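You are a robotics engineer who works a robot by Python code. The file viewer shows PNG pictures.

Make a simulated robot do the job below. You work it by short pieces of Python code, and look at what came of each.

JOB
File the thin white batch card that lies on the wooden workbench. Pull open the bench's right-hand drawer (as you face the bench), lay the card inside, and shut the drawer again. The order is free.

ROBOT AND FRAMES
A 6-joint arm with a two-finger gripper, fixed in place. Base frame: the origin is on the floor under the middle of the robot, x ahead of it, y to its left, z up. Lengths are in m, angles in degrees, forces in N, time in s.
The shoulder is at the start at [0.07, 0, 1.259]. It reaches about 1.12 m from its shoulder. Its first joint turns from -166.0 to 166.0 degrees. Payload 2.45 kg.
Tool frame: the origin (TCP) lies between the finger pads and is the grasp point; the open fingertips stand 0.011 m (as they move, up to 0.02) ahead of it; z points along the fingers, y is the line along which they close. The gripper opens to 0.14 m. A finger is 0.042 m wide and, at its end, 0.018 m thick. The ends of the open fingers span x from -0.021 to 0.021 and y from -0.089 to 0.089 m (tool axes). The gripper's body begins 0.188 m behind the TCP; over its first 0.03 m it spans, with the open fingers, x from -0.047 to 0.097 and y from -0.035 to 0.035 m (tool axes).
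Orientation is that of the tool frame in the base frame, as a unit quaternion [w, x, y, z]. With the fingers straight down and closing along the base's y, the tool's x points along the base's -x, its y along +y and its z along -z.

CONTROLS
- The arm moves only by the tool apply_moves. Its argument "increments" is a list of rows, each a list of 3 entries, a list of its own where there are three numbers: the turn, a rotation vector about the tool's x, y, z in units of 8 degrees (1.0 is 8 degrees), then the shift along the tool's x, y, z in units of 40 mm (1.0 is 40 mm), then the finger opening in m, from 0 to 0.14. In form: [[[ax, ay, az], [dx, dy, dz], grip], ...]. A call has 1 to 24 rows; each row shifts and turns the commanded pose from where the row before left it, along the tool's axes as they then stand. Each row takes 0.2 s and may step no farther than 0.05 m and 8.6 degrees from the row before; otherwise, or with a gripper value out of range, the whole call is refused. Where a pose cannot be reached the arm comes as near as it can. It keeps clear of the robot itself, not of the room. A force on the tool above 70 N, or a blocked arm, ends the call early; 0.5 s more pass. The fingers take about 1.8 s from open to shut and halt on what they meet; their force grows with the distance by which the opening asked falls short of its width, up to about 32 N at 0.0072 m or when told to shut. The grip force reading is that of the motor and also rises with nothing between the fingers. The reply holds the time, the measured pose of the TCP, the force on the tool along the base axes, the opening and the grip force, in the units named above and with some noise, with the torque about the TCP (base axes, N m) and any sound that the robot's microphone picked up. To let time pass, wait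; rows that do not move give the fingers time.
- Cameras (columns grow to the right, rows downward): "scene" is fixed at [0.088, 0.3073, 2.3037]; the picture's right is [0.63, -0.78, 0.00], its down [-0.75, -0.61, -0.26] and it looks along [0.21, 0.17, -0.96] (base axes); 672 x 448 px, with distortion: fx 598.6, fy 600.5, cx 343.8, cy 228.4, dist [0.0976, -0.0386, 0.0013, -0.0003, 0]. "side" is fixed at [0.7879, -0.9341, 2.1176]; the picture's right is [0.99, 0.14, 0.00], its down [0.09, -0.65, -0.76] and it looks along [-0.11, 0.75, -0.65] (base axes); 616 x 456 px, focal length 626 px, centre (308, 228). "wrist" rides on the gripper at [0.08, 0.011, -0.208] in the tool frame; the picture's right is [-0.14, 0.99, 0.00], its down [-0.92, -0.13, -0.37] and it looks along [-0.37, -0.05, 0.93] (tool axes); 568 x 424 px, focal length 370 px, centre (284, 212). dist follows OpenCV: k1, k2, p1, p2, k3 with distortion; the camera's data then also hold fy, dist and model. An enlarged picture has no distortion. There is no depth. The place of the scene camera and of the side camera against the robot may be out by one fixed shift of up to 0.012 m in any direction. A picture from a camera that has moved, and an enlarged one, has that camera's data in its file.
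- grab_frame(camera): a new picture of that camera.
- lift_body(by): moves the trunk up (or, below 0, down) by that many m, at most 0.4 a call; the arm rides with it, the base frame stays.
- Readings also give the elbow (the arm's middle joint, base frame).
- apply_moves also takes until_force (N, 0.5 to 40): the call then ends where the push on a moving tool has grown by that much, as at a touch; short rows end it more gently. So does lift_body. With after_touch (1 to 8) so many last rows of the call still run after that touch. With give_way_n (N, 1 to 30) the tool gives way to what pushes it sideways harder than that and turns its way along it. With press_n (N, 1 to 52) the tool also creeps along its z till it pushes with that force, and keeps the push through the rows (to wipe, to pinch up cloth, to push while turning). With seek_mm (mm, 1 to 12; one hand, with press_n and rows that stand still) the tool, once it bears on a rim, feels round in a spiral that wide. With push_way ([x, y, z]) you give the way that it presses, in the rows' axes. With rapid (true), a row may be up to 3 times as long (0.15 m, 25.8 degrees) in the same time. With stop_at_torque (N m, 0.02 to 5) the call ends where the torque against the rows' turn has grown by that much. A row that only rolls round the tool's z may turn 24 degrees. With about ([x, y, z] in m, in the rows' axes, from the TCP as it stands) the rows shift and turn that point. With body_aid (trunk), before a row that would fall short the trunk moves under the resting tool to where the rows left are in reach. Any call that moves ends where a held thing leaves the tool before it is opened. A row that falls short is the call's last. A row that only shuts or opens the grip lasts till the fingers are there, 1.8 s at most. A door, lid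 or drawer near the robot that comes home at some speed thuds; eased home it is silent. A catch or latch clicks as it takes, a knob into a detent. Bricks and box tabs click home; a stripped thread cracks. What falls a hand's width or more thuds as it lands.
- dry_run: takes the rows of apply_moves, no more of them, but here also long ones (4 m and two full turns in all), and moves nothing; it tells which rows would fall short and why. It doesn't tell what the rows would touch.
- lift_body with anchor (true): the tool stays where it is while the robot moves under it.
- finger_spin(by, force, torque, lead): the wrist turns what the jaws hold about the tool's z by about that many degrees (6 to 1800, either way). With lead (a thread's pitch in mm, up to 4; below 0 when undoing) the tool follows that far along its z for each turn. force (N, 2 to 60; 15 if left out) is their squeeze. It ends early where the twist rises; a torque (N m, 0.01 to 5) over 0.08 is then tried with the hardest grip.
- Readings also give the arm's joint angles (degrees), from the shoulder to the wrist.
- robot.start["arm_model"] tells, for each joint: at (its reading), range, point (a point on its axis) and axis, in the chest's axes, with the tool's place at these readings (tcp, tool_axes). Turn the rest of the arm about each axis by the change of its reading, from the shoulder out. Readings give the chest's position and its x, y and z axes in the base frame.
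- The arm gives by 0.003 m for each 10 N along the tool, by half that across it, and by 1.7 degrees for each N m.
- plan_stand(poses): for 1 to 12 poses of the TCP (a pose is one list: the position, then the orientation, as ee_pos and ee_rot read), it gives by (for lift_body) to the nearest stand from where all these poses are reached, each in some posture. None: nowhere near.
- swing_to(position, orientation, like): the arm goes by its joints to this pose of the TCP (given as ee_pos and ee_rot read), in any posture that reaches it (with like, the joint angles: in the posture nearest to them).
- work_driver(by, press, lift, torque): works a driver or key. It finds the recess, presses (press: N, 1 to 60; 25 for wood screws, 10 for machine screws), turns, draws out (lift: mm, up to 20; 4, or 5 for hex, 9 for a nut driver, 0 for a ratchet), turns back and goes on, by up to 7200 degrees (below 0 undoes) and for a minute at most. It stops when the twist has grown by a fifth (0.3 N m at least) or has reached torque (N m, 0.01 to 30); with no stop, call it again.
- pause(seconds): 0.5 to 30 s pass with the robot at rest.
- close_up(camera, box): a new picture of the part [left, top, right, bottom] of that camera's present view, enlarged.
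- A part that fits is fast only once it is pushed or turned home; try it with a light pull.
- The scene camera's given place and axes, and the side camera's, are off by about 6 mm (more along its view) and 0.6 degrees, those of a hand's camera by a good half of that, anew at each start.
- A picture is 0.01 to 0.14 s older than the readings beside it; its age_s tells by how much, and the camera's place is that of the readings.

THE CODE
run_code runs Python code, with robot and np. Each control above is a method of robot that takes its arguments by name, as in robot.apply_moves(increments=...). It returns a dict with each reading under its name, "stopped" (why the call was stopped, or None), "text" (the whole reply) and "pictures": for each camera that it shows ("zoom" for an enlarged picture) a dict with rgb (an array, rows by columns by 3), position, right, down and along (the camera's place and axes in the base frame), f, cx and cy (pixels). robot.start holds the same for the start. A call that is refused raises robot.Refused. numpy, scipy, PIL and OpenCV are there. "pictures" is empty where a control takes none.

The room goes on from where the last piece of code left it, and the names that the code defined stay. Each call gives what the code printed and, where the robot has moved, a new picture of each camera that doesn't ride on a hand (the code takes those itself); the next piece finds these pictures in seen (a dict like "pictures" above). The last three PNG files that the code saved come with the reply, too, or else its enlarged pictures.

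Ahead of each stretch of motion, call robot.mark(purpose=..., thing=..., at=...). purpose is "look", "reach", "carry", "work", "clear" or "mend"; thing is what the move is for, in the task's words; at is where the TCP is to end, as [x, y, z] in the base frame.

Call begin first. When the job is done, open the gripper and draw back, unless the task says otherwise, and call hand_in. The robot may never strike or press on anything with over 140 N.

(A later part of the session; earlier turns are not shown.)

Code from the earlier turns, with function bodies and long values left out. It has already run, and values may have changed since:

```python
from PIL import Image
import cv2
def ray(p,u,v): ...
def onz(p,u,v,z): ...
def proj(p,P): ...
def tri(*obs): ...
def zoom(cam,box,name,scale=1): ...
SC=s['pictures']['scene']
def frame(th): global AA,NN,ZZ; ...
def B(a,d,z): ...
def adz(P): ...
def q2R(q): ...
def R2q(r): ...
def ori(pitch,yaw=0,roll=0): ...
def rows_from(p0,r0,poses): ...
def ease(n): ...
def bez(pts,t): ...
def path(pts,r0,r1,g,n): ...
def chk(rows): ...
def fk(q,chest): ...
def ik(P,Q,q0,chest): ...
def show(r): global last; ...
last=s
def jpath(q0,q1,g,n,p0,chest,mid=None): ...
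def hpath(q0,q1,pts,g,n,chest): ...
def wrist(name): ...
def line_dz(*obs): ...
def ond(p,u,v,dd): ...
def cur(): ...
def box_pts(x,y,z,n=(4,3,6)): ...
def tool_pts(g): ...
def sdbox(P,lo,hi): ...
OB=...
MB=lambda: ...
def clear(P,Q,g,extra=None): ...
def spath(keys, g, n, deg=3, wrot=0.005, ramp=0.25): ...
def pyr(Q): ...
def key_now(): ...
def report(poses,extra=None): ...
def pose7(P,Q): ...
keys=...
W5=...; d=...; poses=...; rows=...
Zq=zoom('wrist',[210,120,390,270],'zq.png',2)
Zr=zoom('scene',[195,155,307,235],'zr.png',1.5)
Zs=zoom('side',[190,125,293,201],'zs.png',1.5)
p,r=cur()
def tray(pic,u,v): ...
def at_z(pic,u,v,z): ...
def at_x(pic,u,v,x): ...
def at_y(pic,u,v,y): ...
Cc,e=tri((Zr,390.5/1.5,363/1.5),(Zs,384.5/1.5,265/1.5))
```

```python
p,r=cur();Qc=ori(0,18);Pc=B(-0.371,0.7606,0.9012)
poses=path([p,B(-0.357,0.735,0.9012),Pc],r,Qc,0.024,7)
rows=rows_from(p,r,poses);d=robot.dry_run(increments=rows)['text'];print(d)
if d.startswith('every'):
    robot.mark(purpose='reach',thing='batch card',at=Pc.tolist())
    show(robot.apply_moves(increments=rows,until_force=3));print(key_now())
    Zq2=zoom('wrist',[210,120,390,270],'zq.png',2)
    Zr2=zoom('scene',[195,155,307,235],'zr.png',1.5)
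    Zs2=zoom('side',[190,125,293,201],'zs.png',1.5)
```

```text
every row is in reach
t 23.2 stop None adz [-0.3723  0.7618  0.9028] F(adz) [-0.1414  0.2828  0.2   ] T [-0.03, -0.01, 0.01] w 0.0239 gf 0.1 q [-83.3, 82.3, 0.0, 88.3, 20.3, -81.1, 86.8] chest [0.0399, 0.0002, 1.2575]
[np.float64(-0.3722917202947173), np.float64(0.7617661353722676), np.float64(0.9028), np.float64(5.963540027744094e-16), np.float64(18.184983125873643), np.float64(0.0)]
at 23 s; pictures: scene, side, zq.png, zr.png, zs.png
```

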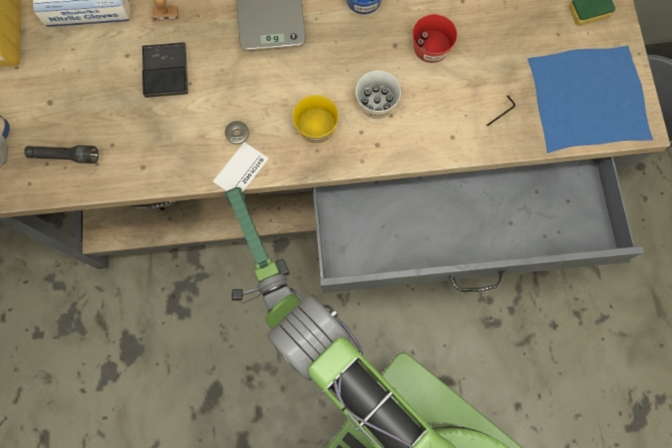

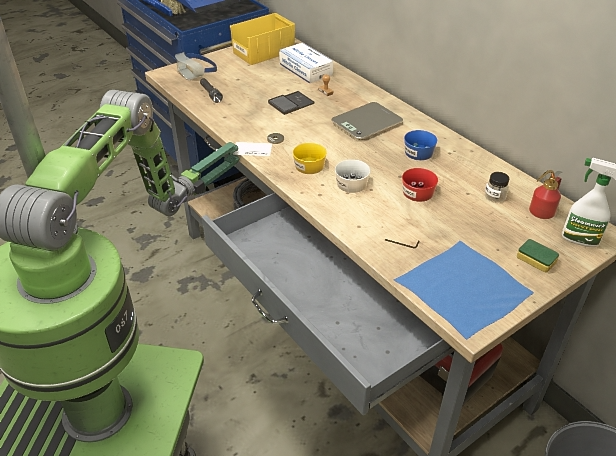

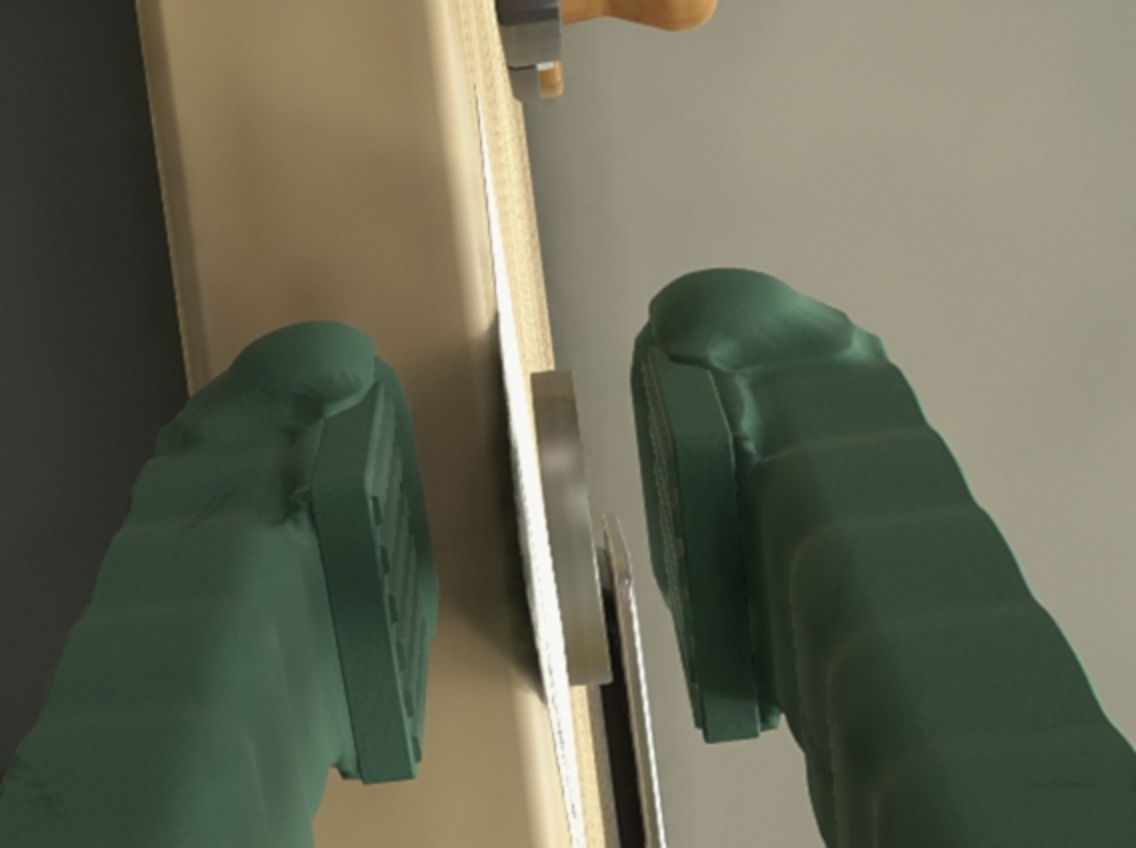

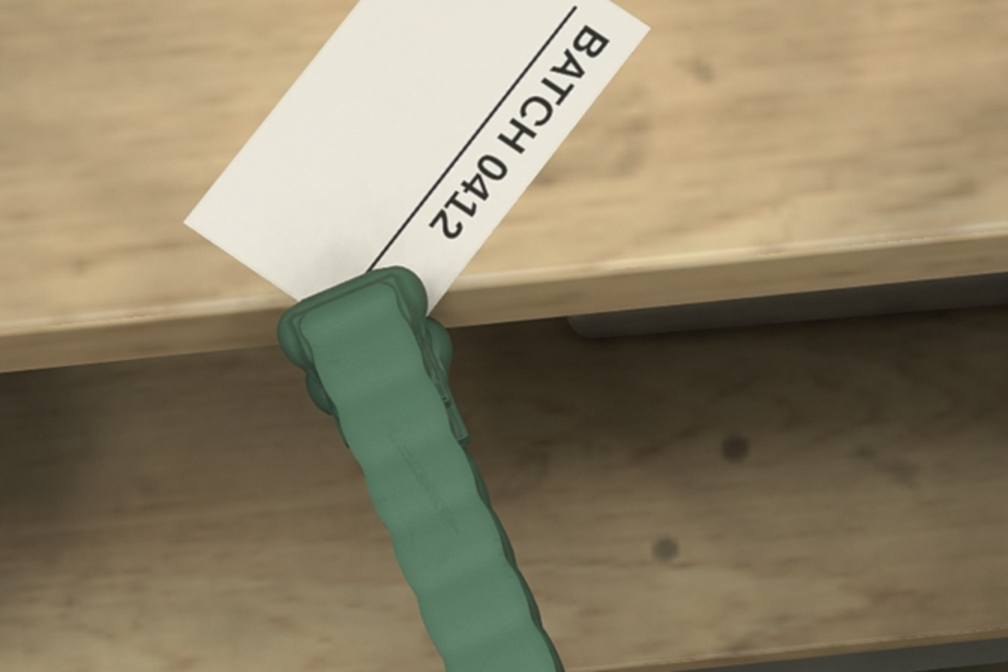

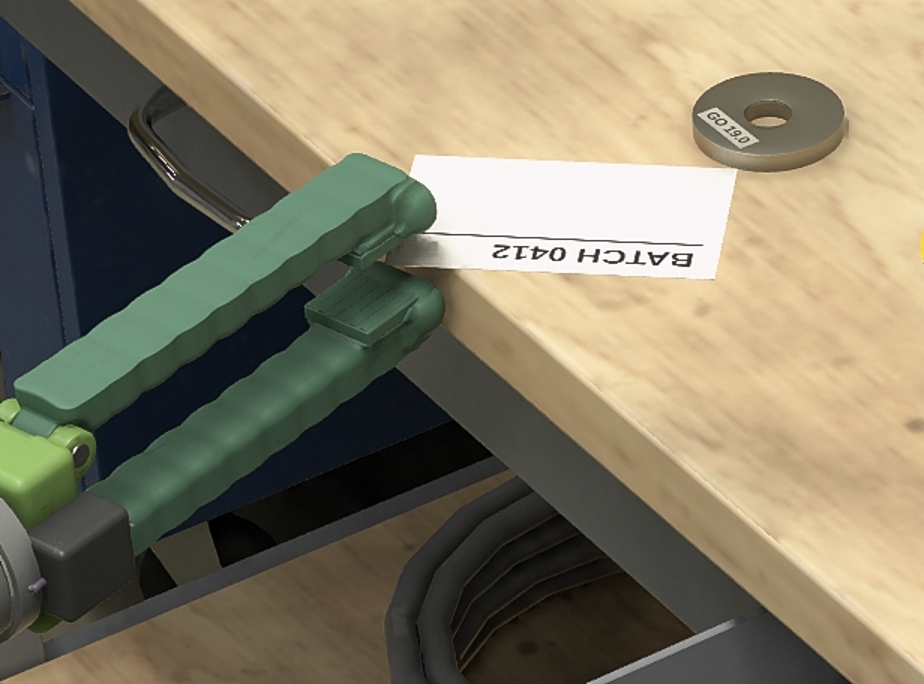

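```python
show(robot.apply_moves(increments=[[[0,0,0],[0,0,0],0.0]]));print(key_now())
Lg=last
Zq3=zoom('wrist',[180,80,450,330],'zq.png',1.5)
Zr3=zoom('scene',[190,125,310,225],'zr.png',1.2)
Zs3=zoom('side',[190,125,293,201],'zs.png',1.2)
```

```text
t 24.3 stop None adz [-0.3724  0.7618  0.9028] F(adz) [-0.5657  0.5657  0.3   ] T [-0.01, -0.01, 0.01] w 0.0006 gf 26.8 q [-83.3, 82.3, 0.0, 88.3, 20.3, -81.1, 86.8] chest [0.0399, 0.0001, 1.2575]
[np.float64(-0.372362430972836), np.float64(0.7618368460503863), np.float64(0.9028), np.float64(5.963540027744094e-16), np.float64(18.184983125873643), np.float64(0.0)]
at 24 s; pictures: scene, side, zq.png, zr.png, zs.png
```

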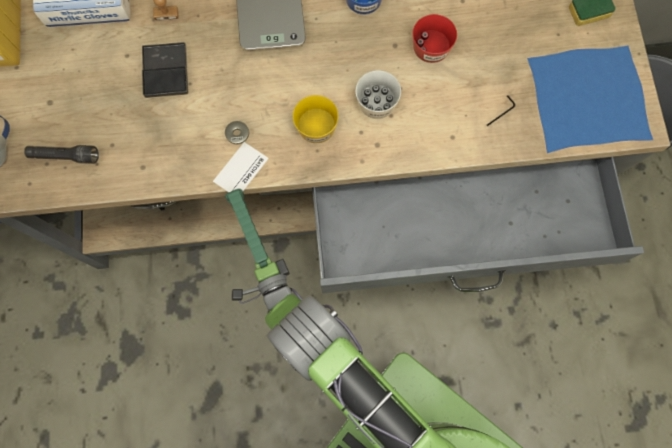

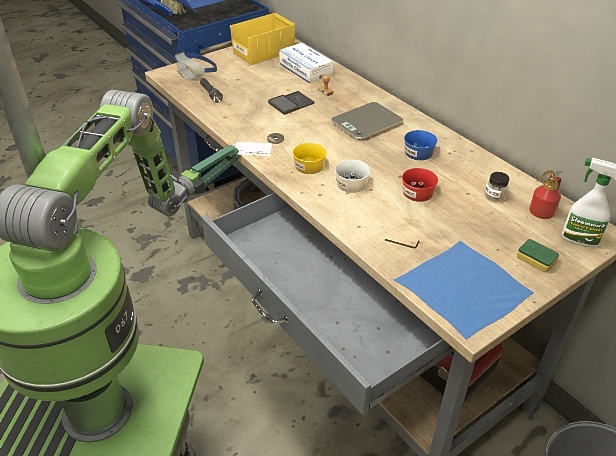

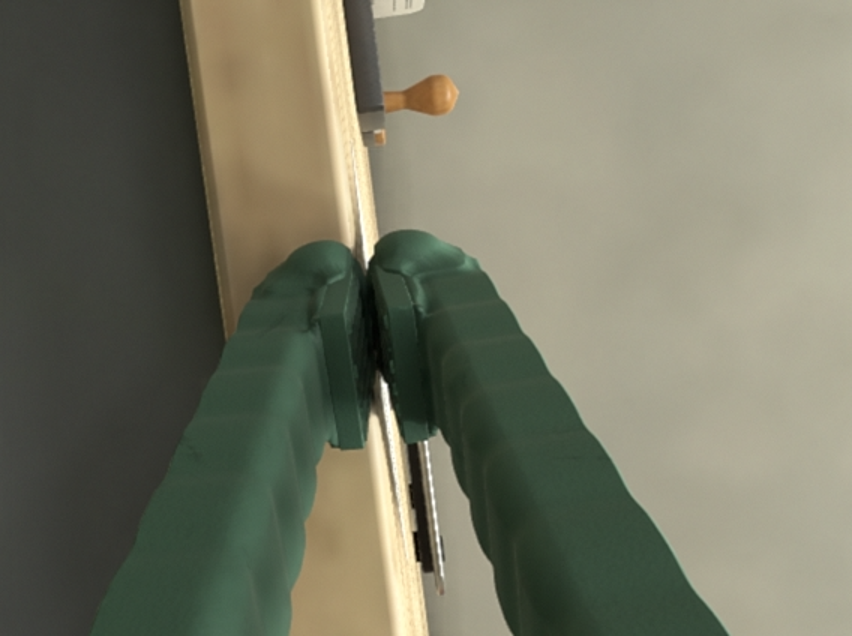

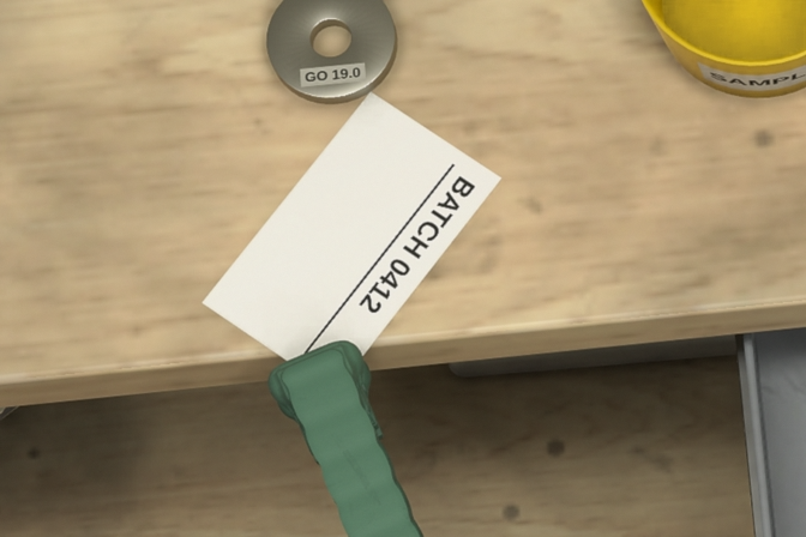

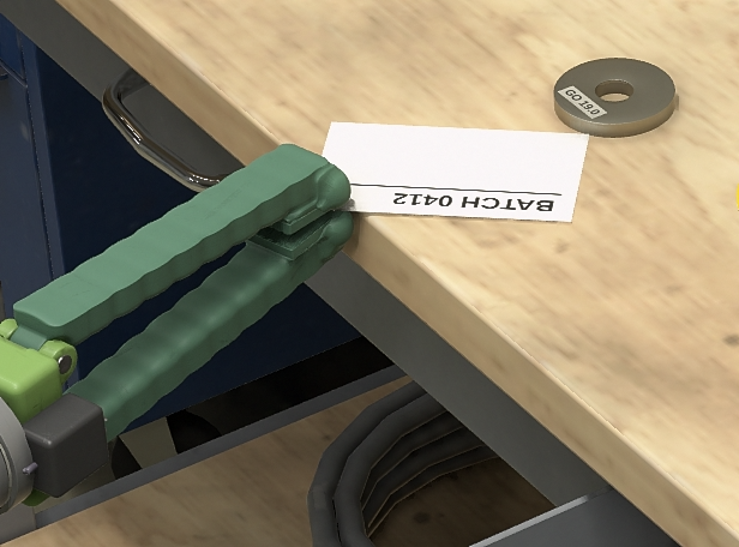

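```python
p,r=cur()
C0=np.array([-0.369,0.7643]);cw=[C0,C0+[0.0828,0.096],C0+[0.0256,0.1455],C0+[-0.058,0.0501]]
CT=np.array([r.inv().apply(B(a,d,p[2])-p) for a,d in cw]);print(CT)
def cardpts(CT): return np.array([CT[0]+u*(CT[1]-CT[0])+v*(CT[3]-CT[0]) for u in np.linspace(0,1,7) for v in np.linspace(0,1,5)])
CP=cardpts(CT)
OB['top']=((-1.1,0.786,0.862),(0.705,1.5,0.900))
ycup=adz(onz(SC,316,122,0.90));print('yellow cup',ycup, adz(onz(SC,316,116,0.95)),adz(onz(SC,339,116,0.95)))
for yaw in (-90,-75,-60,-45,-30,-15,0,18,45,60,75,90):
    best=None
    for pitch in range(14,50,3):
        for roll in (0,-6,-12,-18,-24):
            Q=ori(pitch,yaw,roll);W=Q.apply(CT)@MB()
            z=0.752-W[:,2].min()
            for d_ in np.arange(0.62,0.80,0.02):
                if d_+W[:,1].max()>0.87: continue
                cl=[c for c in clear(B(0.1,d_,z),Q,0.016,CP) if c[2]!='floor']
                if cl[0][0]>=0.018 and z>0.783 and (best is None or z<best[0]): best=(round(z,3),pitch,roll,round(d_,2),cl[0],np.round(W[:,2]+z,3))
    print(yaw,best)
```

```text
[[-0.004   0.      0.0013]
 [-0.1126 -0.      0.0667]
 [-0.0737 -0.      0.1315]
 [ 0.0355 -0.      0.067 ]]
yellow cup [-0.1544  0.9492  0.9   ] [-0.1529  0.9413  0.95  ] [-0.0965  0.9353  0.95  ]
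-90 (np.float64(0.822), 44, -24, np.float64(0.68), (0.021, 'cam', 'top'), array([0.822, 0.808, 0.752, 0.765]))
-75 (np.float64(0.796), 29, -18, np.float64(0.7), (0.02, 'cam', 'top'), array([0.796, 0.794, 0.752, 0.754]))
-60 (np.float64(0.794), 26, -24, np.float64(0.74), (0.021, 'flange', 'front'), array([0.795, 0.806, 0.764, 0.752]))
-45 (np.float64(0.796), 29, -18, np.float64(0.78), (0.022, 'fing', 'top'), array([0.796, 0.794, 0.752, 0.754]))
-30 (np.float64(0.8), 32, -24, np.float64(0.78), (0.022, 'fing', 'top'), array([0.8  , 0.803, 0.755, 0.752]))
-15 (np.float64(0.809), 35, -18, np.float64(0.76), (0.023, 'flange', 'front'), array([0.809, 0.799, 0.752, 0.761]))
0 (np.float64(0.809), 38, -24, np.float64(0.72), (0.018, 'cam', 'front'), array([0.81 , 0.804, 0.752, 0.757]))
18 (np.float64(0.809), 38, -24, np.float64(0.72), (0.021, 'body', 'front'), array([0.81 , 0.804, 0.752, 0.757]))
45 (np.float64(0.809), 38, -24, np.float64(0.68), (0.018, 'fing', 'front'), array([0.81 , 0.804, 0.752, 0.757]))
60 (np.float64(0.809), 35, -18, np.float64(0.7), (0.018, 'cam', 'front'), array([0.809, 0.799, 0.752, 0.761]))
75 (np.float64(0.783), 17, -6, np.float64(0.74), (0.023, 'cam', 'front'), array([0.783, 0.775, 0.752, 0.76 ]))
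90 (np.float64(0.783), 17, -6, np.float64(0.7), (0.031, 'wrist', 'top'), array([0.783, 0.775, 0.752, 0.76 ]))
at 24 s; pictures: none, as the robot has not moved
```

```python
OB['cup']=((-0.215,0.88,0.9),(-0.093,1.0,0.965));OB['cup2']=((-0.05,0.92,0.9),(0.08,1.05,0.965));OB['ring']=((-0.39,0.905,0.9),(-0.32,0.97,0.91))
Klift=[-0.355,0.742,0.945,0,20,0]
keysC=[Klift,[-0.33,0.715,0.99,1,24,0],[-0.17,0.70,1.0,8,42,-2],[-0.02,0.63,0.98,19,68,-6],[0.01,0.625,0.87,24,76,-8],[0.005,0.68,0.825,22,77,-8],[0.0,0.73,0.805,19,77,-8]]
poses=spath([key_now(),[-0.366,0.753,0.925,0,18.5,0],Klift],0.0,5)+spath(keysC,0.0,24,ramp=0.2)
report(poses,CP)
print(chk(rows_from(p,r,poses)));print(robot.dry_run(increments=rows_from(p,r,poses[:5]+poses[6::2]))['text'])
```

```text
[-0.3704  0.7592  0.9092] [-0. 18.  0.] [-83.  81.   0.  90.  20. -82.  87.] rw 0.521 [(-0.001, 'card', 'ring'), (0.0, 'fing', 'top')]
[-0.3667  0.7547  0.9197] [-0. 19.  0.] [-83.  79.   0.  92.  20. -82.  87.] rw 0.515 [(0.005, 'fing', 'top'), (0.01, 'card', 'ring')]
[-0.3625  0.7499  0.9298] [ 0. 19.  0.] [-83.  78.   0.  95.  19. -83.  88.] rw 0.508 [(0.014, 'fing', 'top'), (0.021, 'card', 'ring')]
[-0.3579  0.745   0.9395] [-0. 20.  0.] [-82.  76.   0.  97.  18. -84.  88.] rw 0.500 [(0.024, 'fing', 'top'), (0.031, 'card', 'ring')]
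[-0.355  0.742  0.945] [ 0. 20.  0.] [-82.  75.   0.  99.  17. -85.  88.] rw 0.496 [(0.03, 'fing', 'top'), (0.038, 'card', 'ring')]
[-0.3527  0.7397  0.9488] [ 0. 20. -0.] [-82.  75.   0. 100.  16. -85.  89.] rw 0.492 [(0.035, 'fing', 'top'), (0.042, 'card', 'ring')]
[-0.3447  0.7336  0.9586] [ 0. 22. -0.] [-81.  73.   0. 103.  14. -86.  89.] rw 0.481 [(0.046, 'fing', 'top'), (0.052, 'card', 'ring')]
[-0.3291  0.7258  0.9706] [ 1. 24. -0.] [-78.  70.   0. 108.  10. -87.  90.] rw 0.465 [(0.06, 'fing', 'top'), (0.061, 'card', 'cup')]
[-0.3069  0.7183  0.9807] [ 2. 26. -0.] [-74.  68.   0. 112.   3. -88.  90.] rw 0.447 [(0.057, 'card', 'cup'), (0.072, 'fing', 'top')]
[-0.2811  0.7118  0.9876] [ 3. 30. -1.] [-69.  66.   0. 116.  -5. -89.  89.] rw 0.433 [(0.052, 'card', 'cup'), (0.081, 'card', 'top')]
[-0.2546  0.7063  0.9916] [ 5. 33. -1.] [-64.  64.   0. 119. -14. -89.  88.] rw 0.425 [(0.047, 'card', 'cup'), (0.082, 'card', 'top')]
[-0.228   0.7011  0.9936] [ 6. 36. -1.] [-58.  63.   0. 121. -23. -87.  87.] rw 0.422 [(0.044, 'card', 'cup'), (0.082, 'card', 'top')]
[-0.2017  0.6958  0.9942] [ 7. 40. -2.] [-52.  62.   0. 121. -33. -85.  86.] rw 0.424 [(0.042, 'card', 'cup'), (0.08, 'card', 'top')]
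[-0.1759  0.6899  0.994 ] [ 9. 43. -2.] [-46.  61.   0. 121. -42. -83.  86.] rw 0.431 [(0.046, 'card', 'cup'), (0.077, 'card', 'top')]
[-0.1508  0.6829  0.9931] [10. 47. -3.] [-41.  60.   0. 120. -51. -80.  87.] rw 0.441 [(0.055, 'card', 'cup'), (0.073, 'card', 'top')]
[-0.1264  0.6751  0.9912] [12. 50. -3.] [-36.  59.   0. 119. -59. -77.  88.] rw 0.455 [(0.065, 'card', 'cup'), (0.069, 'card', 'top')]
[-0.1027  0.6666  0.988 ] [13. 54. -4.] [-32.  59.   0. 117. -68. -75.  90.] rw 0.471 [(0.063, 'card', 'top'), (0.078, 'card', 'cup')]
[-0.0799  0.6577  0.983 ] [15. 58. -4.] [-28.  58.   0. 114. -76. -73.  93.] rw 0.490 [(0.055, 'card', 'top'), (0.092, 'card', 'cup')]
[-0.0582  0.6485  0.9753] [16. 62. -5.] [-25.  59.   0. 111. -84. -72.  95.] rw 0.509 [(0.046, 'card', 'top'), (0.103, 'card', 'cup')]
[-0.0379  0.64    0.9634] [18. 65. -6.] [-23.  60.   0. 108. -92. -72.  97.] rw 0.529 [(0.039, 'card', 'top'), (0.101, 'fing', 'front')]
[-0.0204  0.6333  0.9454] [20. 69. -6.] [-21.  62.   0. 104. -98. -71.  99.] rw 0.548 [(0.038, 'card', 'top'), (0.083, 'fing', 'front')]
[-0.0071  0.6306  0.9211] [21. 72. -7.] [ -20.   65.    0.   99. -102.  -71.  100.] rw 0.566 [(0.03, 'card', 'top'), (0.064, 'fing', 'front')]
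[0.0012 0.6343 0.8926] [22. 74. -7.] [ -20.   69.    0.   94. -106.  -71.  101.] rw 0.584 [(0.026, 'card', 'top'), (0.049, 'fing', 'front')]
[0.005  0.6465 0.8641] [23. 76. -8.] [ -20.   74.    0.   87. -107.  -72.  102.] rw 0.605 [(0.018, 'card', 'top'), (0.036, 'body', 'front')]
[0.0053 0.6676 0.8402] [22. 76. -8.] [ -21.   79.    0.   79. -108.  -73.  105.] rw 0.629 [(0.02, 'flange', 'front'), (0.021, 'cam', 'front')]
[0.0037 0.6913 0.8235] [21. 77. -8.] [ -22.   83.    0.   70. -108.  -75.  109.] rw 0.652 [(-0.001, 'cam', 'front'), (0.025, 'wrist', 'front')]
[0.0018 0.7118 0.8129] [20. 77. -8.] [ -23.   87.    0.   63. -108.  -77.  112.] rw 0.671 [(0.004, 'cam', 'front'), (0.026, 'card', 'floor')]
[0.0005 0.7253 0.8069] [19. 77. -8.] [ -23.   90.    0.   57. -108.  -78.  115.] rw 0.683 [(0.017, 'cam', 'front'), (0.022, 'card', 'floor')]
[0.    0.73  0.805] [19. 77. -8.] [ -23.   91.    0.   55. -108.  -79.  116.] rw 0.687 [(0.021, 'card', 'floor'), (0.022, 'cam', 'front')]
(np.float64(4.3572130454939275), np.float64(0.031810711173587455), 29)
every row is in reach
at 24 s; pictures: scene, side
```

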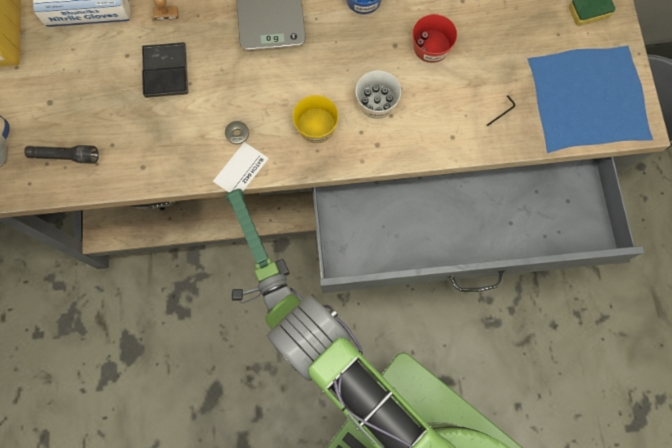

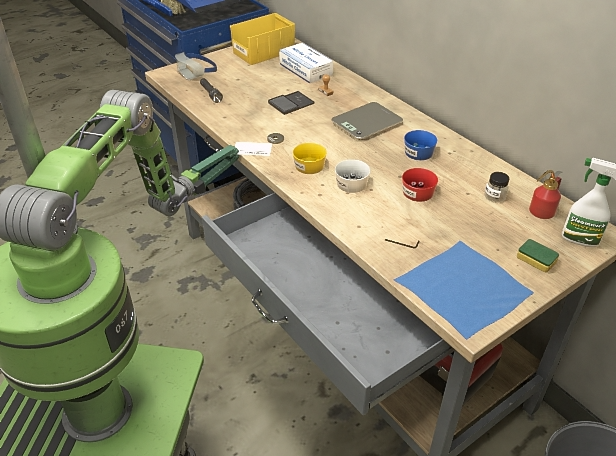

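```python
p,r=cur()
poses=spath([key_now(),[-0.368,0.754,0.915,0,18.5,0],Klift],0.0,6,ramp=0.4)
robot.mark(purpose='carry',thing='batch card',at=B(0.0,0.73,0.785).tolist())
show(robot.apply_moves(increments=rows_from(p,r,poses)));print(key_now())
Zq4=zoom('wrist',[180,80,450,330],'zq.png',1.2)
Zr4=zoom('scene',[190,125,310,225],'zr.png',1.5)
Zs4=zoom('side',[190,110,293,186],'zs.png',1.5)
```

```text
t 26.1 stop None adz [-0.3555  0.7406  0.9455] F(adz) [0.6364 0.0707 0.4   ] T [0.02, -0.01, 0.0] w 0.0006 gf 26.3 q [-82.2, 75.8, 0.0, 98.7, 17.4, -84.9, 88.3] chest [0.0398, 0.0001, 1.2575]
[np.float64(-0.3554625789024775), np.float64(0.7405529319366712), np.float64(0.9455), np.float64(-0.23728146862163643), np.float64(20.012571882590162), np.float64(0.05257679557212822)]
at 26 s; pictures: scene, side, zq.png, zr.png, zs.png
```

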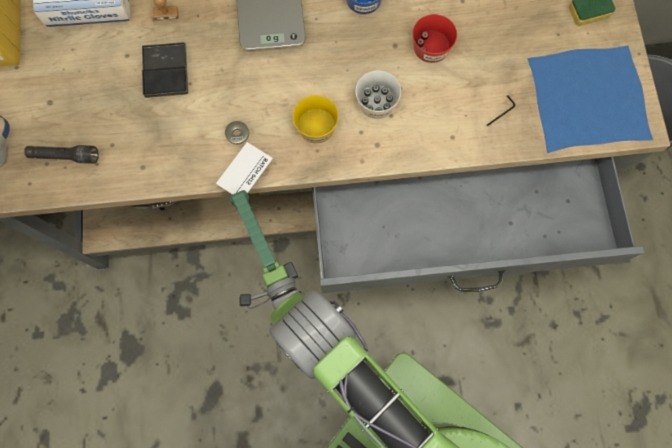

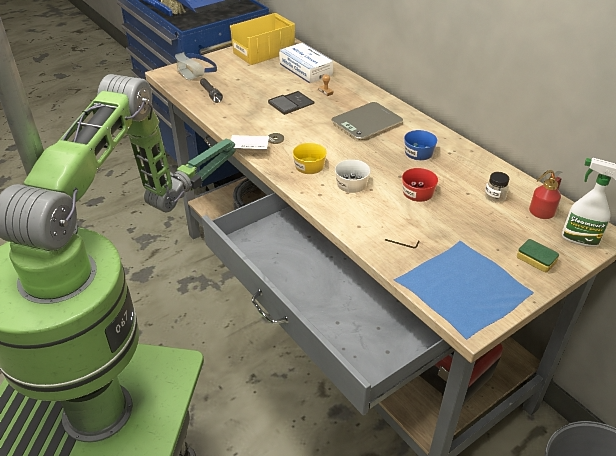

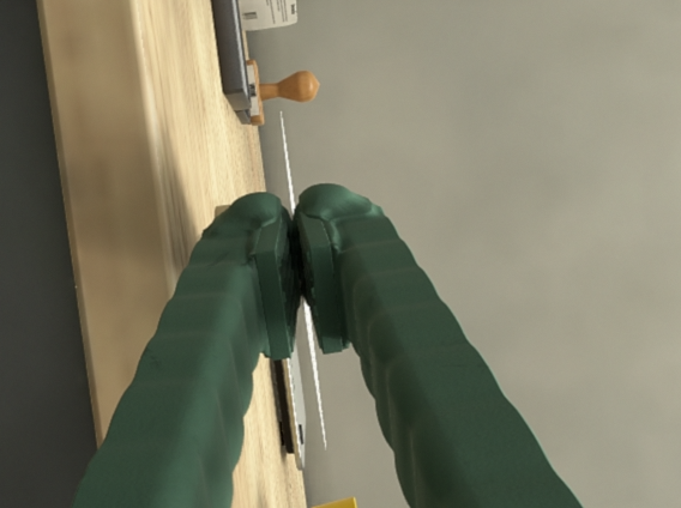

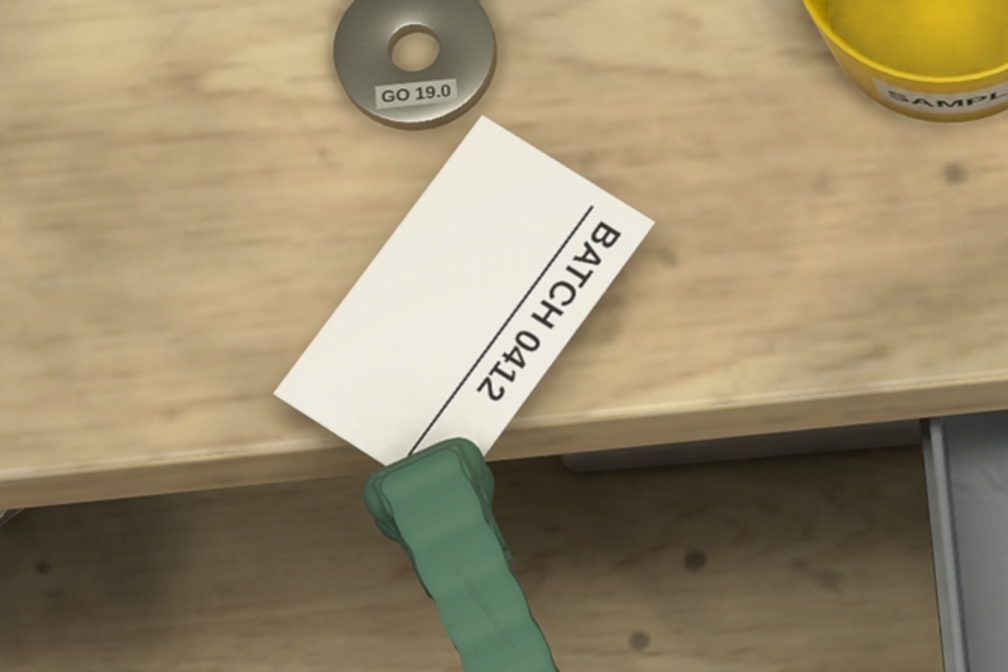

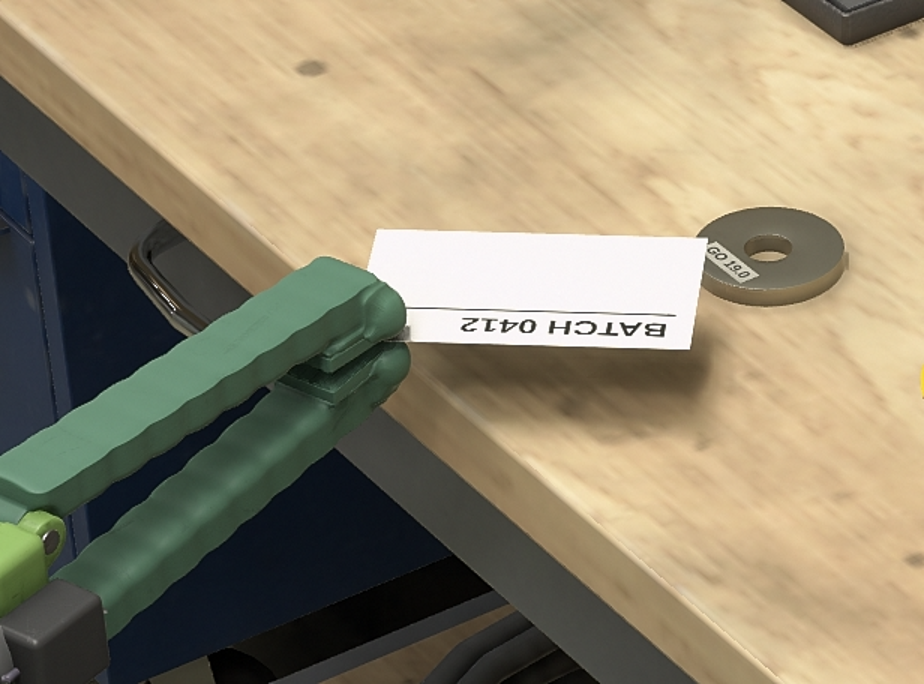

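```python
p,r=cur()
from PIL import ImageDraw
for cam,box,nm in (('scene',[220,240,370,340],'za.png'),('side',[120,130,250,226],'zb.png')):
    Zt=zoom(cam,box,nm)
    im=Image.fromarray(Zt['rgb']).resize((int(Zt['rgb'].shape[1]*1.5),int(Zt['rgb'].shape[0]*1.5)),Image.BICUBIC);dr=ImageDraw.Draw(im)
    for (k,v),c in zip(tool_pts(0.0).items(),('red','blue','magenta','orange','cyan')):
        uv=np.array([proj(Zt,r.apply(x)+p)*1.5 for x in v],np.float32);h=cv2.convexHull(uv)[:,0]
        dr.polygon([tuple(x) for x in h],outline=c)
    im.save(nm)
    if cam=='scene': Zt_sc=Zt
    else: Zt_sd=Zt
```

```text
at 26 s; pictures: za.png, zb.png
```

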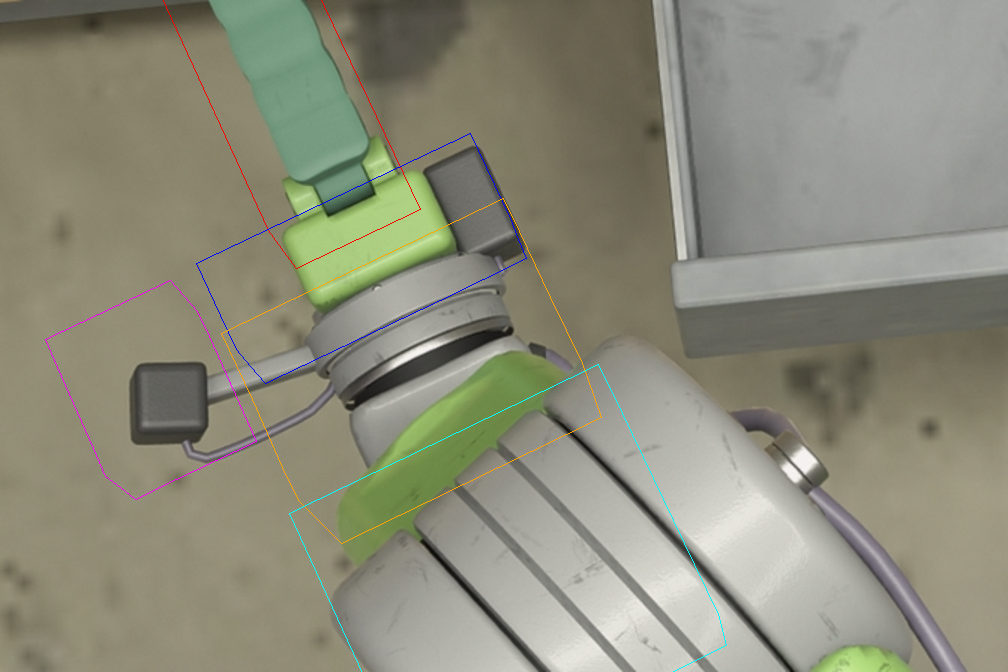

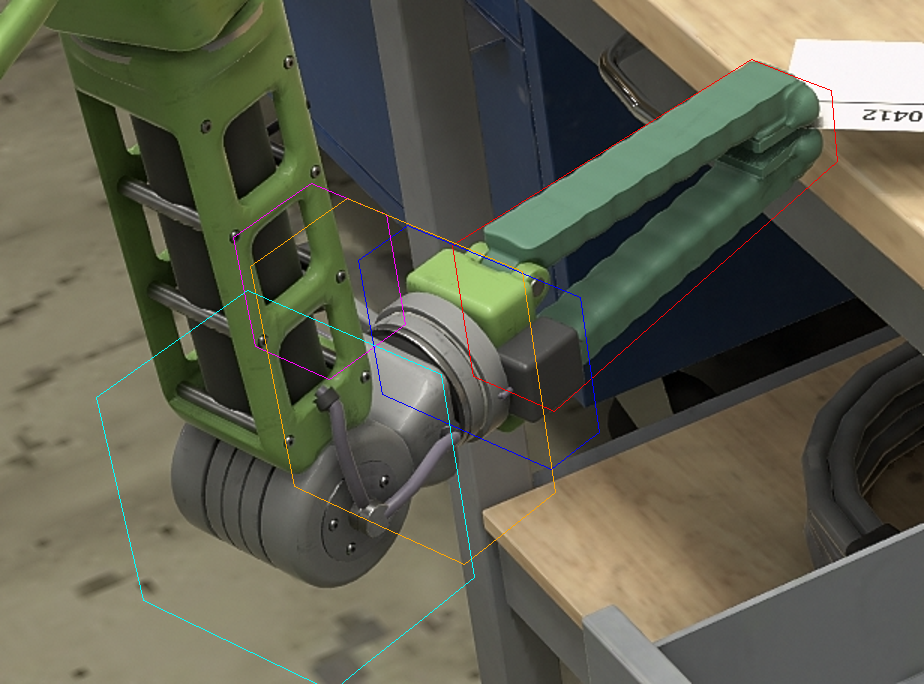

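```python
import itertools
TP0=tool_pts(0.0);ALL=np.vstack(list(TP0.values())+[CP])
def minclear(poses,obs=('top','front','left','cup','cup2','handle'),pts=None):
    W=np.vstack([(Q.apply(ALL if pts is None else pts)+P)@MB() for P,Q,g in poses])
    return min(float(sdbox(W,*OB[o]).min()) for o in obs)
res=[]
for yf,df,pm,dm,zm in itertools.product((80,84,88),(0.705,0.72,0.73),(24,28),(0.675,0.70),(0.825,0.84)):
    K=[key_now(),[-0.33,0.715,0.99,1,24,0],[-0.17,0.70,1.0,8,44,-2],[-0.03,0.635,0.985,19,yf-10,-5],[-0.01,0.628,0.865,pm,yf,-7],[-0.012,dm,zm,pm-1,yf,-9],[-0.015,df,0.803,21,yf,-10]]
    ps=spath(K,0.0,24,ramp=0.2)+[(B(-0.015,df,0.784),ori(21,yf,-10),0)]
    res.append((round(minclear(ps),4),yf,df,pm,dm,zm))
for x in sorted(res)[::-1][:10]: print(x)
print(ori(21,84,-10).apply(CT)@MB(), ori(21,84,-12).apply(CT)@MB())
```

```text
(0.0249, 88, 0.705, 28, 0.7, 0.825)
(0.0246, 88, 0.705, 28, 0.675, 0.84)
(0.0218, 88, 0.705, 28, 0.7, 0.84)
(0.0216, 84, 0.73, 28, 0.675, 0.84)
(0.0204, 88, 0.705, 24, 0.7, 0.825)
(0.0204, 84, 0.705, 28, 0.7, 0.825)
(0.0194, 88, 0.705, 28, 0.675, 0.825)
(0.0193, 84, 0.705, 28, 0.7, 0.84)
(0.0189, 84, 0.72, 28, 0.7, 0.825)
(0.0188, 84, 0.73, 28, 0.7, 0.825)
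[[-0.001   0.004   0.0002]
 [-0.0573  0.1175 -0.0056]
 [-0.1191  0.0855 -0.0352]
 [-0.0637 -0.0285 -0.0298]] [[-0.0011  0.004   0.0003]
 [-0.0587  0.1169 -0.002 ]
 [-0.1201  0.0851 -0.0328]
 [-0.0632 -0.0283 -0.0309]]
at 26 s; pictures: none, as the robot has not moved
```

```python
yf=87;df=0.708
K=[key_now(),[-0.33,0.715,0.99,1,24,0],[-0.17,0.70,1.0,8,44,-2],[-0.03,0.635,0.985,19,yf-10,-5],[-0.01,0.628,0.865,28,yf,-7],[-0.012,0.688,0.832,27,yf,-9],[-0.015,df,0.803,21,yf,-11]]
poses=spath(K,0.0,24,ramp=0.22,wrot=0.003)
report(poses,CP);print(minclear(poses))
p,r=cur();rows=rows_from(p,r,poses);print(chk(rows));d=robot.dry_run(increments=rows)['text'];print(d)
d2=robot.dry_run(increments=rows_from(p,r,poses[1::2]+[(B(-0.015,df,0.78),ori(21,yf,-11),0),(B(0.03,df,0.795),ori(24,yf,-11),0)]))['text'];print(d2)
if d.startswith('every') and d2.startswith('every') and minclear(poses)>0.02 and chk(rows)[1]<0.05:
    robot.mark(purpose='carry',thing='batch card',at=B(-0.015,df,0.785).tolist())
    show(robot.apply_moves(increments=rows));print(key_now())
    W6=wrist('w6.png')
    Zr5=zoom('scene',[310,150,490,290],'zr.png',1.5)
    Zs5=zoom('side',[210,190,370,310],'zs.png',1.5)
```

```text
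[-0.3535  0.7387  0.9488] [-0. 20.  0.] [-82.  75.   0. 100.  17. -85.  89.] rw 0.492 [(0.035, 'fing', 'top'), (0.042, 'card', 'ring')]
[-0.3465  0.7335  0.9575] [ 0. 21.  0.] [-81.  73.   0. 103.  15. -86.  89.] rw 0.482 [(0.045, 'fing', 'top'), (0.052, 'card', 'ring')]
[-0.3328  0.7266  0.9687] [ 1. 23. -0.] [-79.  71.   0. 107.  10. -87.  90.] rw 0.468 [(0.058, 'fing', 'top'), (0.062, 'flange', 'front')]
[-0.3125  0.7195  0.9789] [ 2. 26. -0.] [-75.  68.   0. 111.   4. -88.  90.] rw 0.451 [(0.059, 'card', 'cup'), (0.07, 'fing', 'top')]
[-0.2877  0.7132  0.9864] [ 3. 29. -1.] [-70.  66.   0. 115.  -4. -89.  89.] rw 0.437 [(0.053, 'card', 'cup'), (0.079, 'fing', 'top')]
[-0.2616  0.7077  0.991 ] [ 4. 33. -1.] [-64.  65.   0. 118. -14. -89.  88.] rw 0.428 [(0.049, 'card', 'cup'), (0.083, 'card', 'top')]
[-0.2353  0.7027  0.9936] [ 5. 37. -1.] [-58.  63.   0. 120. -24. -87.  88.] rw 0.426 [(0.046, 'card', 'cup'), (0.083, 'card', 'top')]
[-0.2091  0.6977  0.9947] [ 7. 41. -2.] [-52.  62.   0. 120. -34. -85.  87.] rw 0.430 [(0.045, 'card', 'cup'), (0.081, 'card', 'top')]
[-0.1833  0.6921  0.995 ] [ 8. 45. -2.] [-46.  61.   0. 120. -44. -82.  88.] rw 0.440 [(0.046, 'card', 'cup'), (0.079, 'card', 'top')]
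[-0.1582  0.6856  0.9946] [10. 49. -2.] [-41.  60.   0. 118. -54. -79.  89.] rw 0.455 [(0.055, 'card', 'cup'), (0.075, 'card', 'top')]
[-0.1337  0.6782  0.9933] [11. 54. -3.] [-36.  59.   0. 116. -64. -76.  92.] rw 0.475 [(0.066, 'card', 'cup'), (0.071, 'card', 'top')]
[-0.1101  0.6699  0.9906] [13. 59. -3.] [-32.  59.   0. 113. -74. -75.  95.] rw 0.498 [(0.065, 'card', 'top'), (0.08, 'card', 'cup')]
[-0.0874  0.661   0.9859] [15. 64. -4.] [-28.  59.   0. 109. -84. -73.  98.] rw 0.522 [(0.057, 'card', 'top'), (0.09, 'card', 'cup')]
[-0.0662  0.6519  0.9779] [17. 69. -4.] [-26.  60.   0. 104. -93. -73. 102.] rw 0.548 [(0.049, 'card', 'top'), (0.1, 'card', 'cup')]
[-0.0472  0.6434  0.965 ] [19. 74. -5.] [ -24.   62.    0.  100. -101.  -74.  105.] rw 0.573 [(0.047, 'card', 'top'), (0.095, 'card', 'left')]
[-0.0321  0.6371  0.9455] [21. 78. -5.] [ -23.   64.    0.   95. -107.  -74.  106.] rw 0.595 [(0.041, 'card', 'top'), (0.076, 'card', 'left')]
[-0.0219  0.6347  0.9209] [24. 82. -6.] [ -23.   67.    0.   90. -112.  -74.  107.] rw 0.613 [(0.031, 'card', 'top'), (0.056, 'card', 'left')]
[-0.016   0.638   0.8939] [25. 84. -7.] [ -23.   70.    0.   85. -115.  -73.  108.] rw 0.629 [(0.03, 'card', 'top'), (0.045, 'card', 'left')]
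[-0.013   0.6493  0.8678] [27. 86. -7.] [ -24.   74.    0.   79. -117.  -74.  109.] rw 0.648 [(0.023, 'card', 'top'), (0.045, 'card', 'left')]
[-0.0122  0.6677  0.8461] [27. 87. -8.] [ -25.   78.    0.   72. -118.  -75.  111.] rw 0.669 [(0.031, 'card', 'top'), (0.039, 'cam', 'front')]
[-0.0127  0.6856  0.8288] [25. 87. -9.] [ -25.   83.    0.   64. -118.  -78.  113.] rw 0.688 [(0.025, 'cam', 'front'), (0.032, 'card', 'floor')]
[-0.0138  0.6985  0.8151] [ 23.  87. -10.] [ -25.   88.    0.   56. -117.  -81.  114.] rw 0.701 [(0.024, 'card', 'floor'), (0.032, 'cam', 'front')]
[-0.0147  0.7058  0.8061] [ 22.  87. -11.] [ -25.   92.    0.   50. -116.  -83.  116.] rw 0.709 [(0.019, 'card', 'floor'), (0.025, 'fing', 'floor')]
[-0.015  0.708  0.803] [ 21.  87. -11.] [ -25.   93.    0.   48. -116.  -84.  116.] rw 0.711 [(0.018, 'card', 'floor'), (0.022, 'fing', 'floor')]
0.023299364180440985
(np.float64(5.6158280793434265), np.float64(0.028615708659721965), 24)
every row is in reach
every row is in reach
t 31.2 stop None adz [-0.0163  0.7068  0.8024] F(adz) [1.1314 0.7071 0.2   ] T [0.04, 0.01, -0.02] w 0.0006 gf 27.4 q [-25.1, 93.1, 0.0, 48.8, -115.9, -83.3, 115.5] chest [0.0398, 0.0001, 1.2576]
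[np.float64(-0.016334166645409275), np.float64(0.7067532277959543), np.float64(0.8024), np.float64(20.914053105713915), np.float64(87.0282642936421), np.float64(-10.915105647266154)]
at 31 s; pictures: scene, side, w6.png, zr.png, zs.png
```

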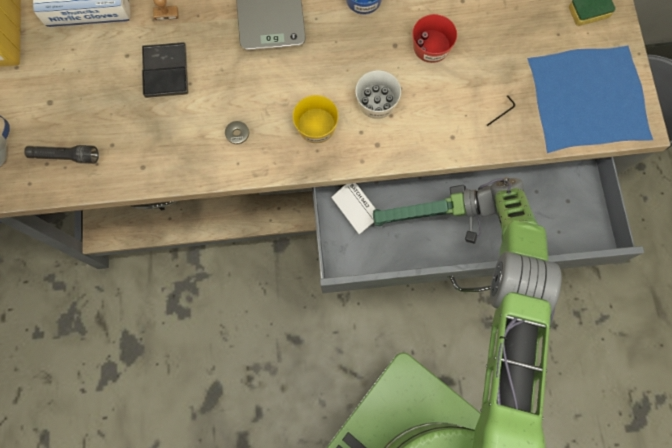

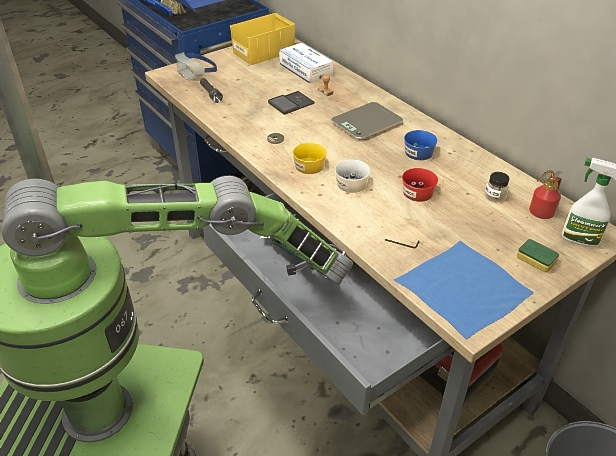

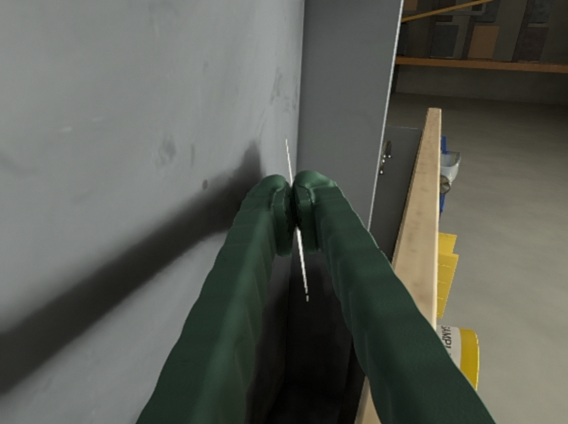

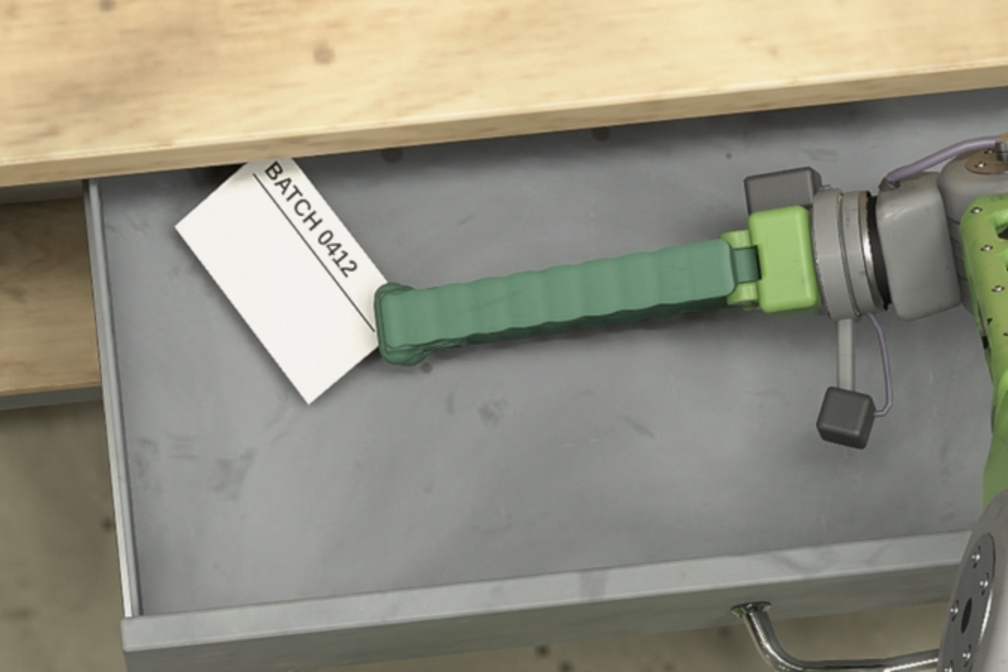

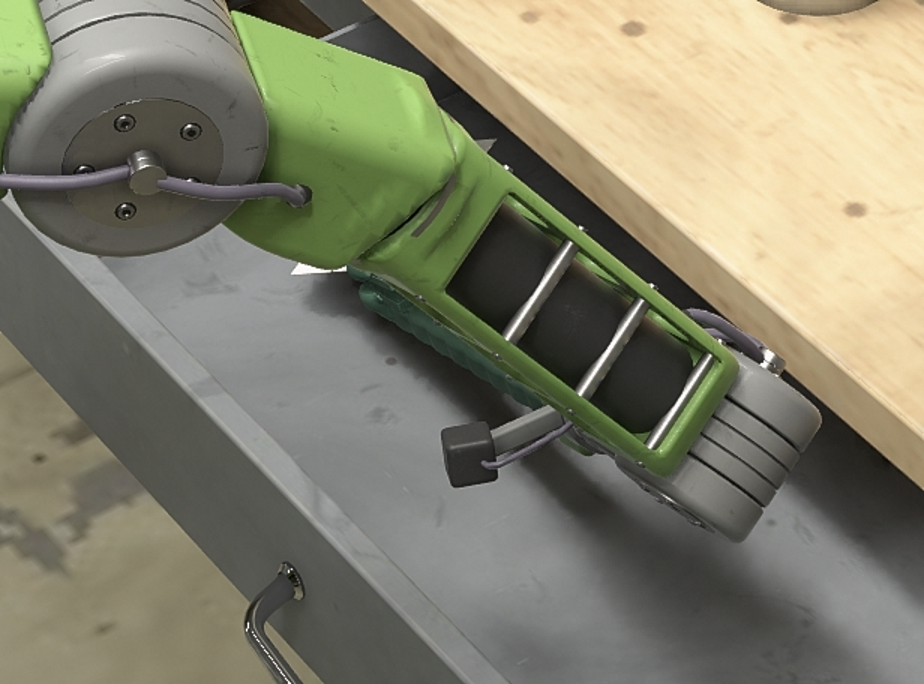

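```python
p,r=cur()
Zw=zoom('wrist',[160,110,330,237],'zw.png',1.5)
def wcorr(pic,r):
    q=dict(pic);q['position']=np.array(pic['position'])+r.apply([0.001,-0.0051,0]);return q
def scorr(pic):
    q=dict(pic);q['position']=np.array(pic['position'])-B(0.004,0.0028,0);return q
P,e=tri((wcorr(W6,r),205,184),(scorr(Zr5),428/1.5,368/1.5));print(adz(P),e)
def ona(p_,u,v,aa):
    o,d=ray(p_,u,v);return o+d*(aa-o@AA)/(d@AA)
print('junction',adz(ona(wcorr(W6,r),304,0,-0.179)),adz(ona(wcorr(W6,r),296,170,-0.179)),'wall top',adz(ona(wcorr(W6,r),402,0,-0.179)))
print('card corners',(r.apply(CT)+p)@MB())
print('seen',adz(onz(scorr(Zr5),175/1.5,228/1.5,0.769)),adz(onz(scorr(Zr5),309/1.5,404/1.5,0.772)))
```

```text
[-0.0055  0.6946  0.7501] [0.0003250763679683938, 0.00032507636796844477]
junction [-0.179   0.5802  0.7489] [-0.179   0.7366  0.7493] wall top [-0.179   0.5804  0.8325]
card corners [[-0.0176  0.7107  0.8026]
 [-0.0804  0.8208  0.7985]
 [-0.1403  0.7856  0.7685]
 [-0.0782  0.6751  0.7722]]
seen [-0.138   0.7849  0.769 ] [-0.0752  0.675   0.772 ]
at 31 s; pictures: zw.png
```

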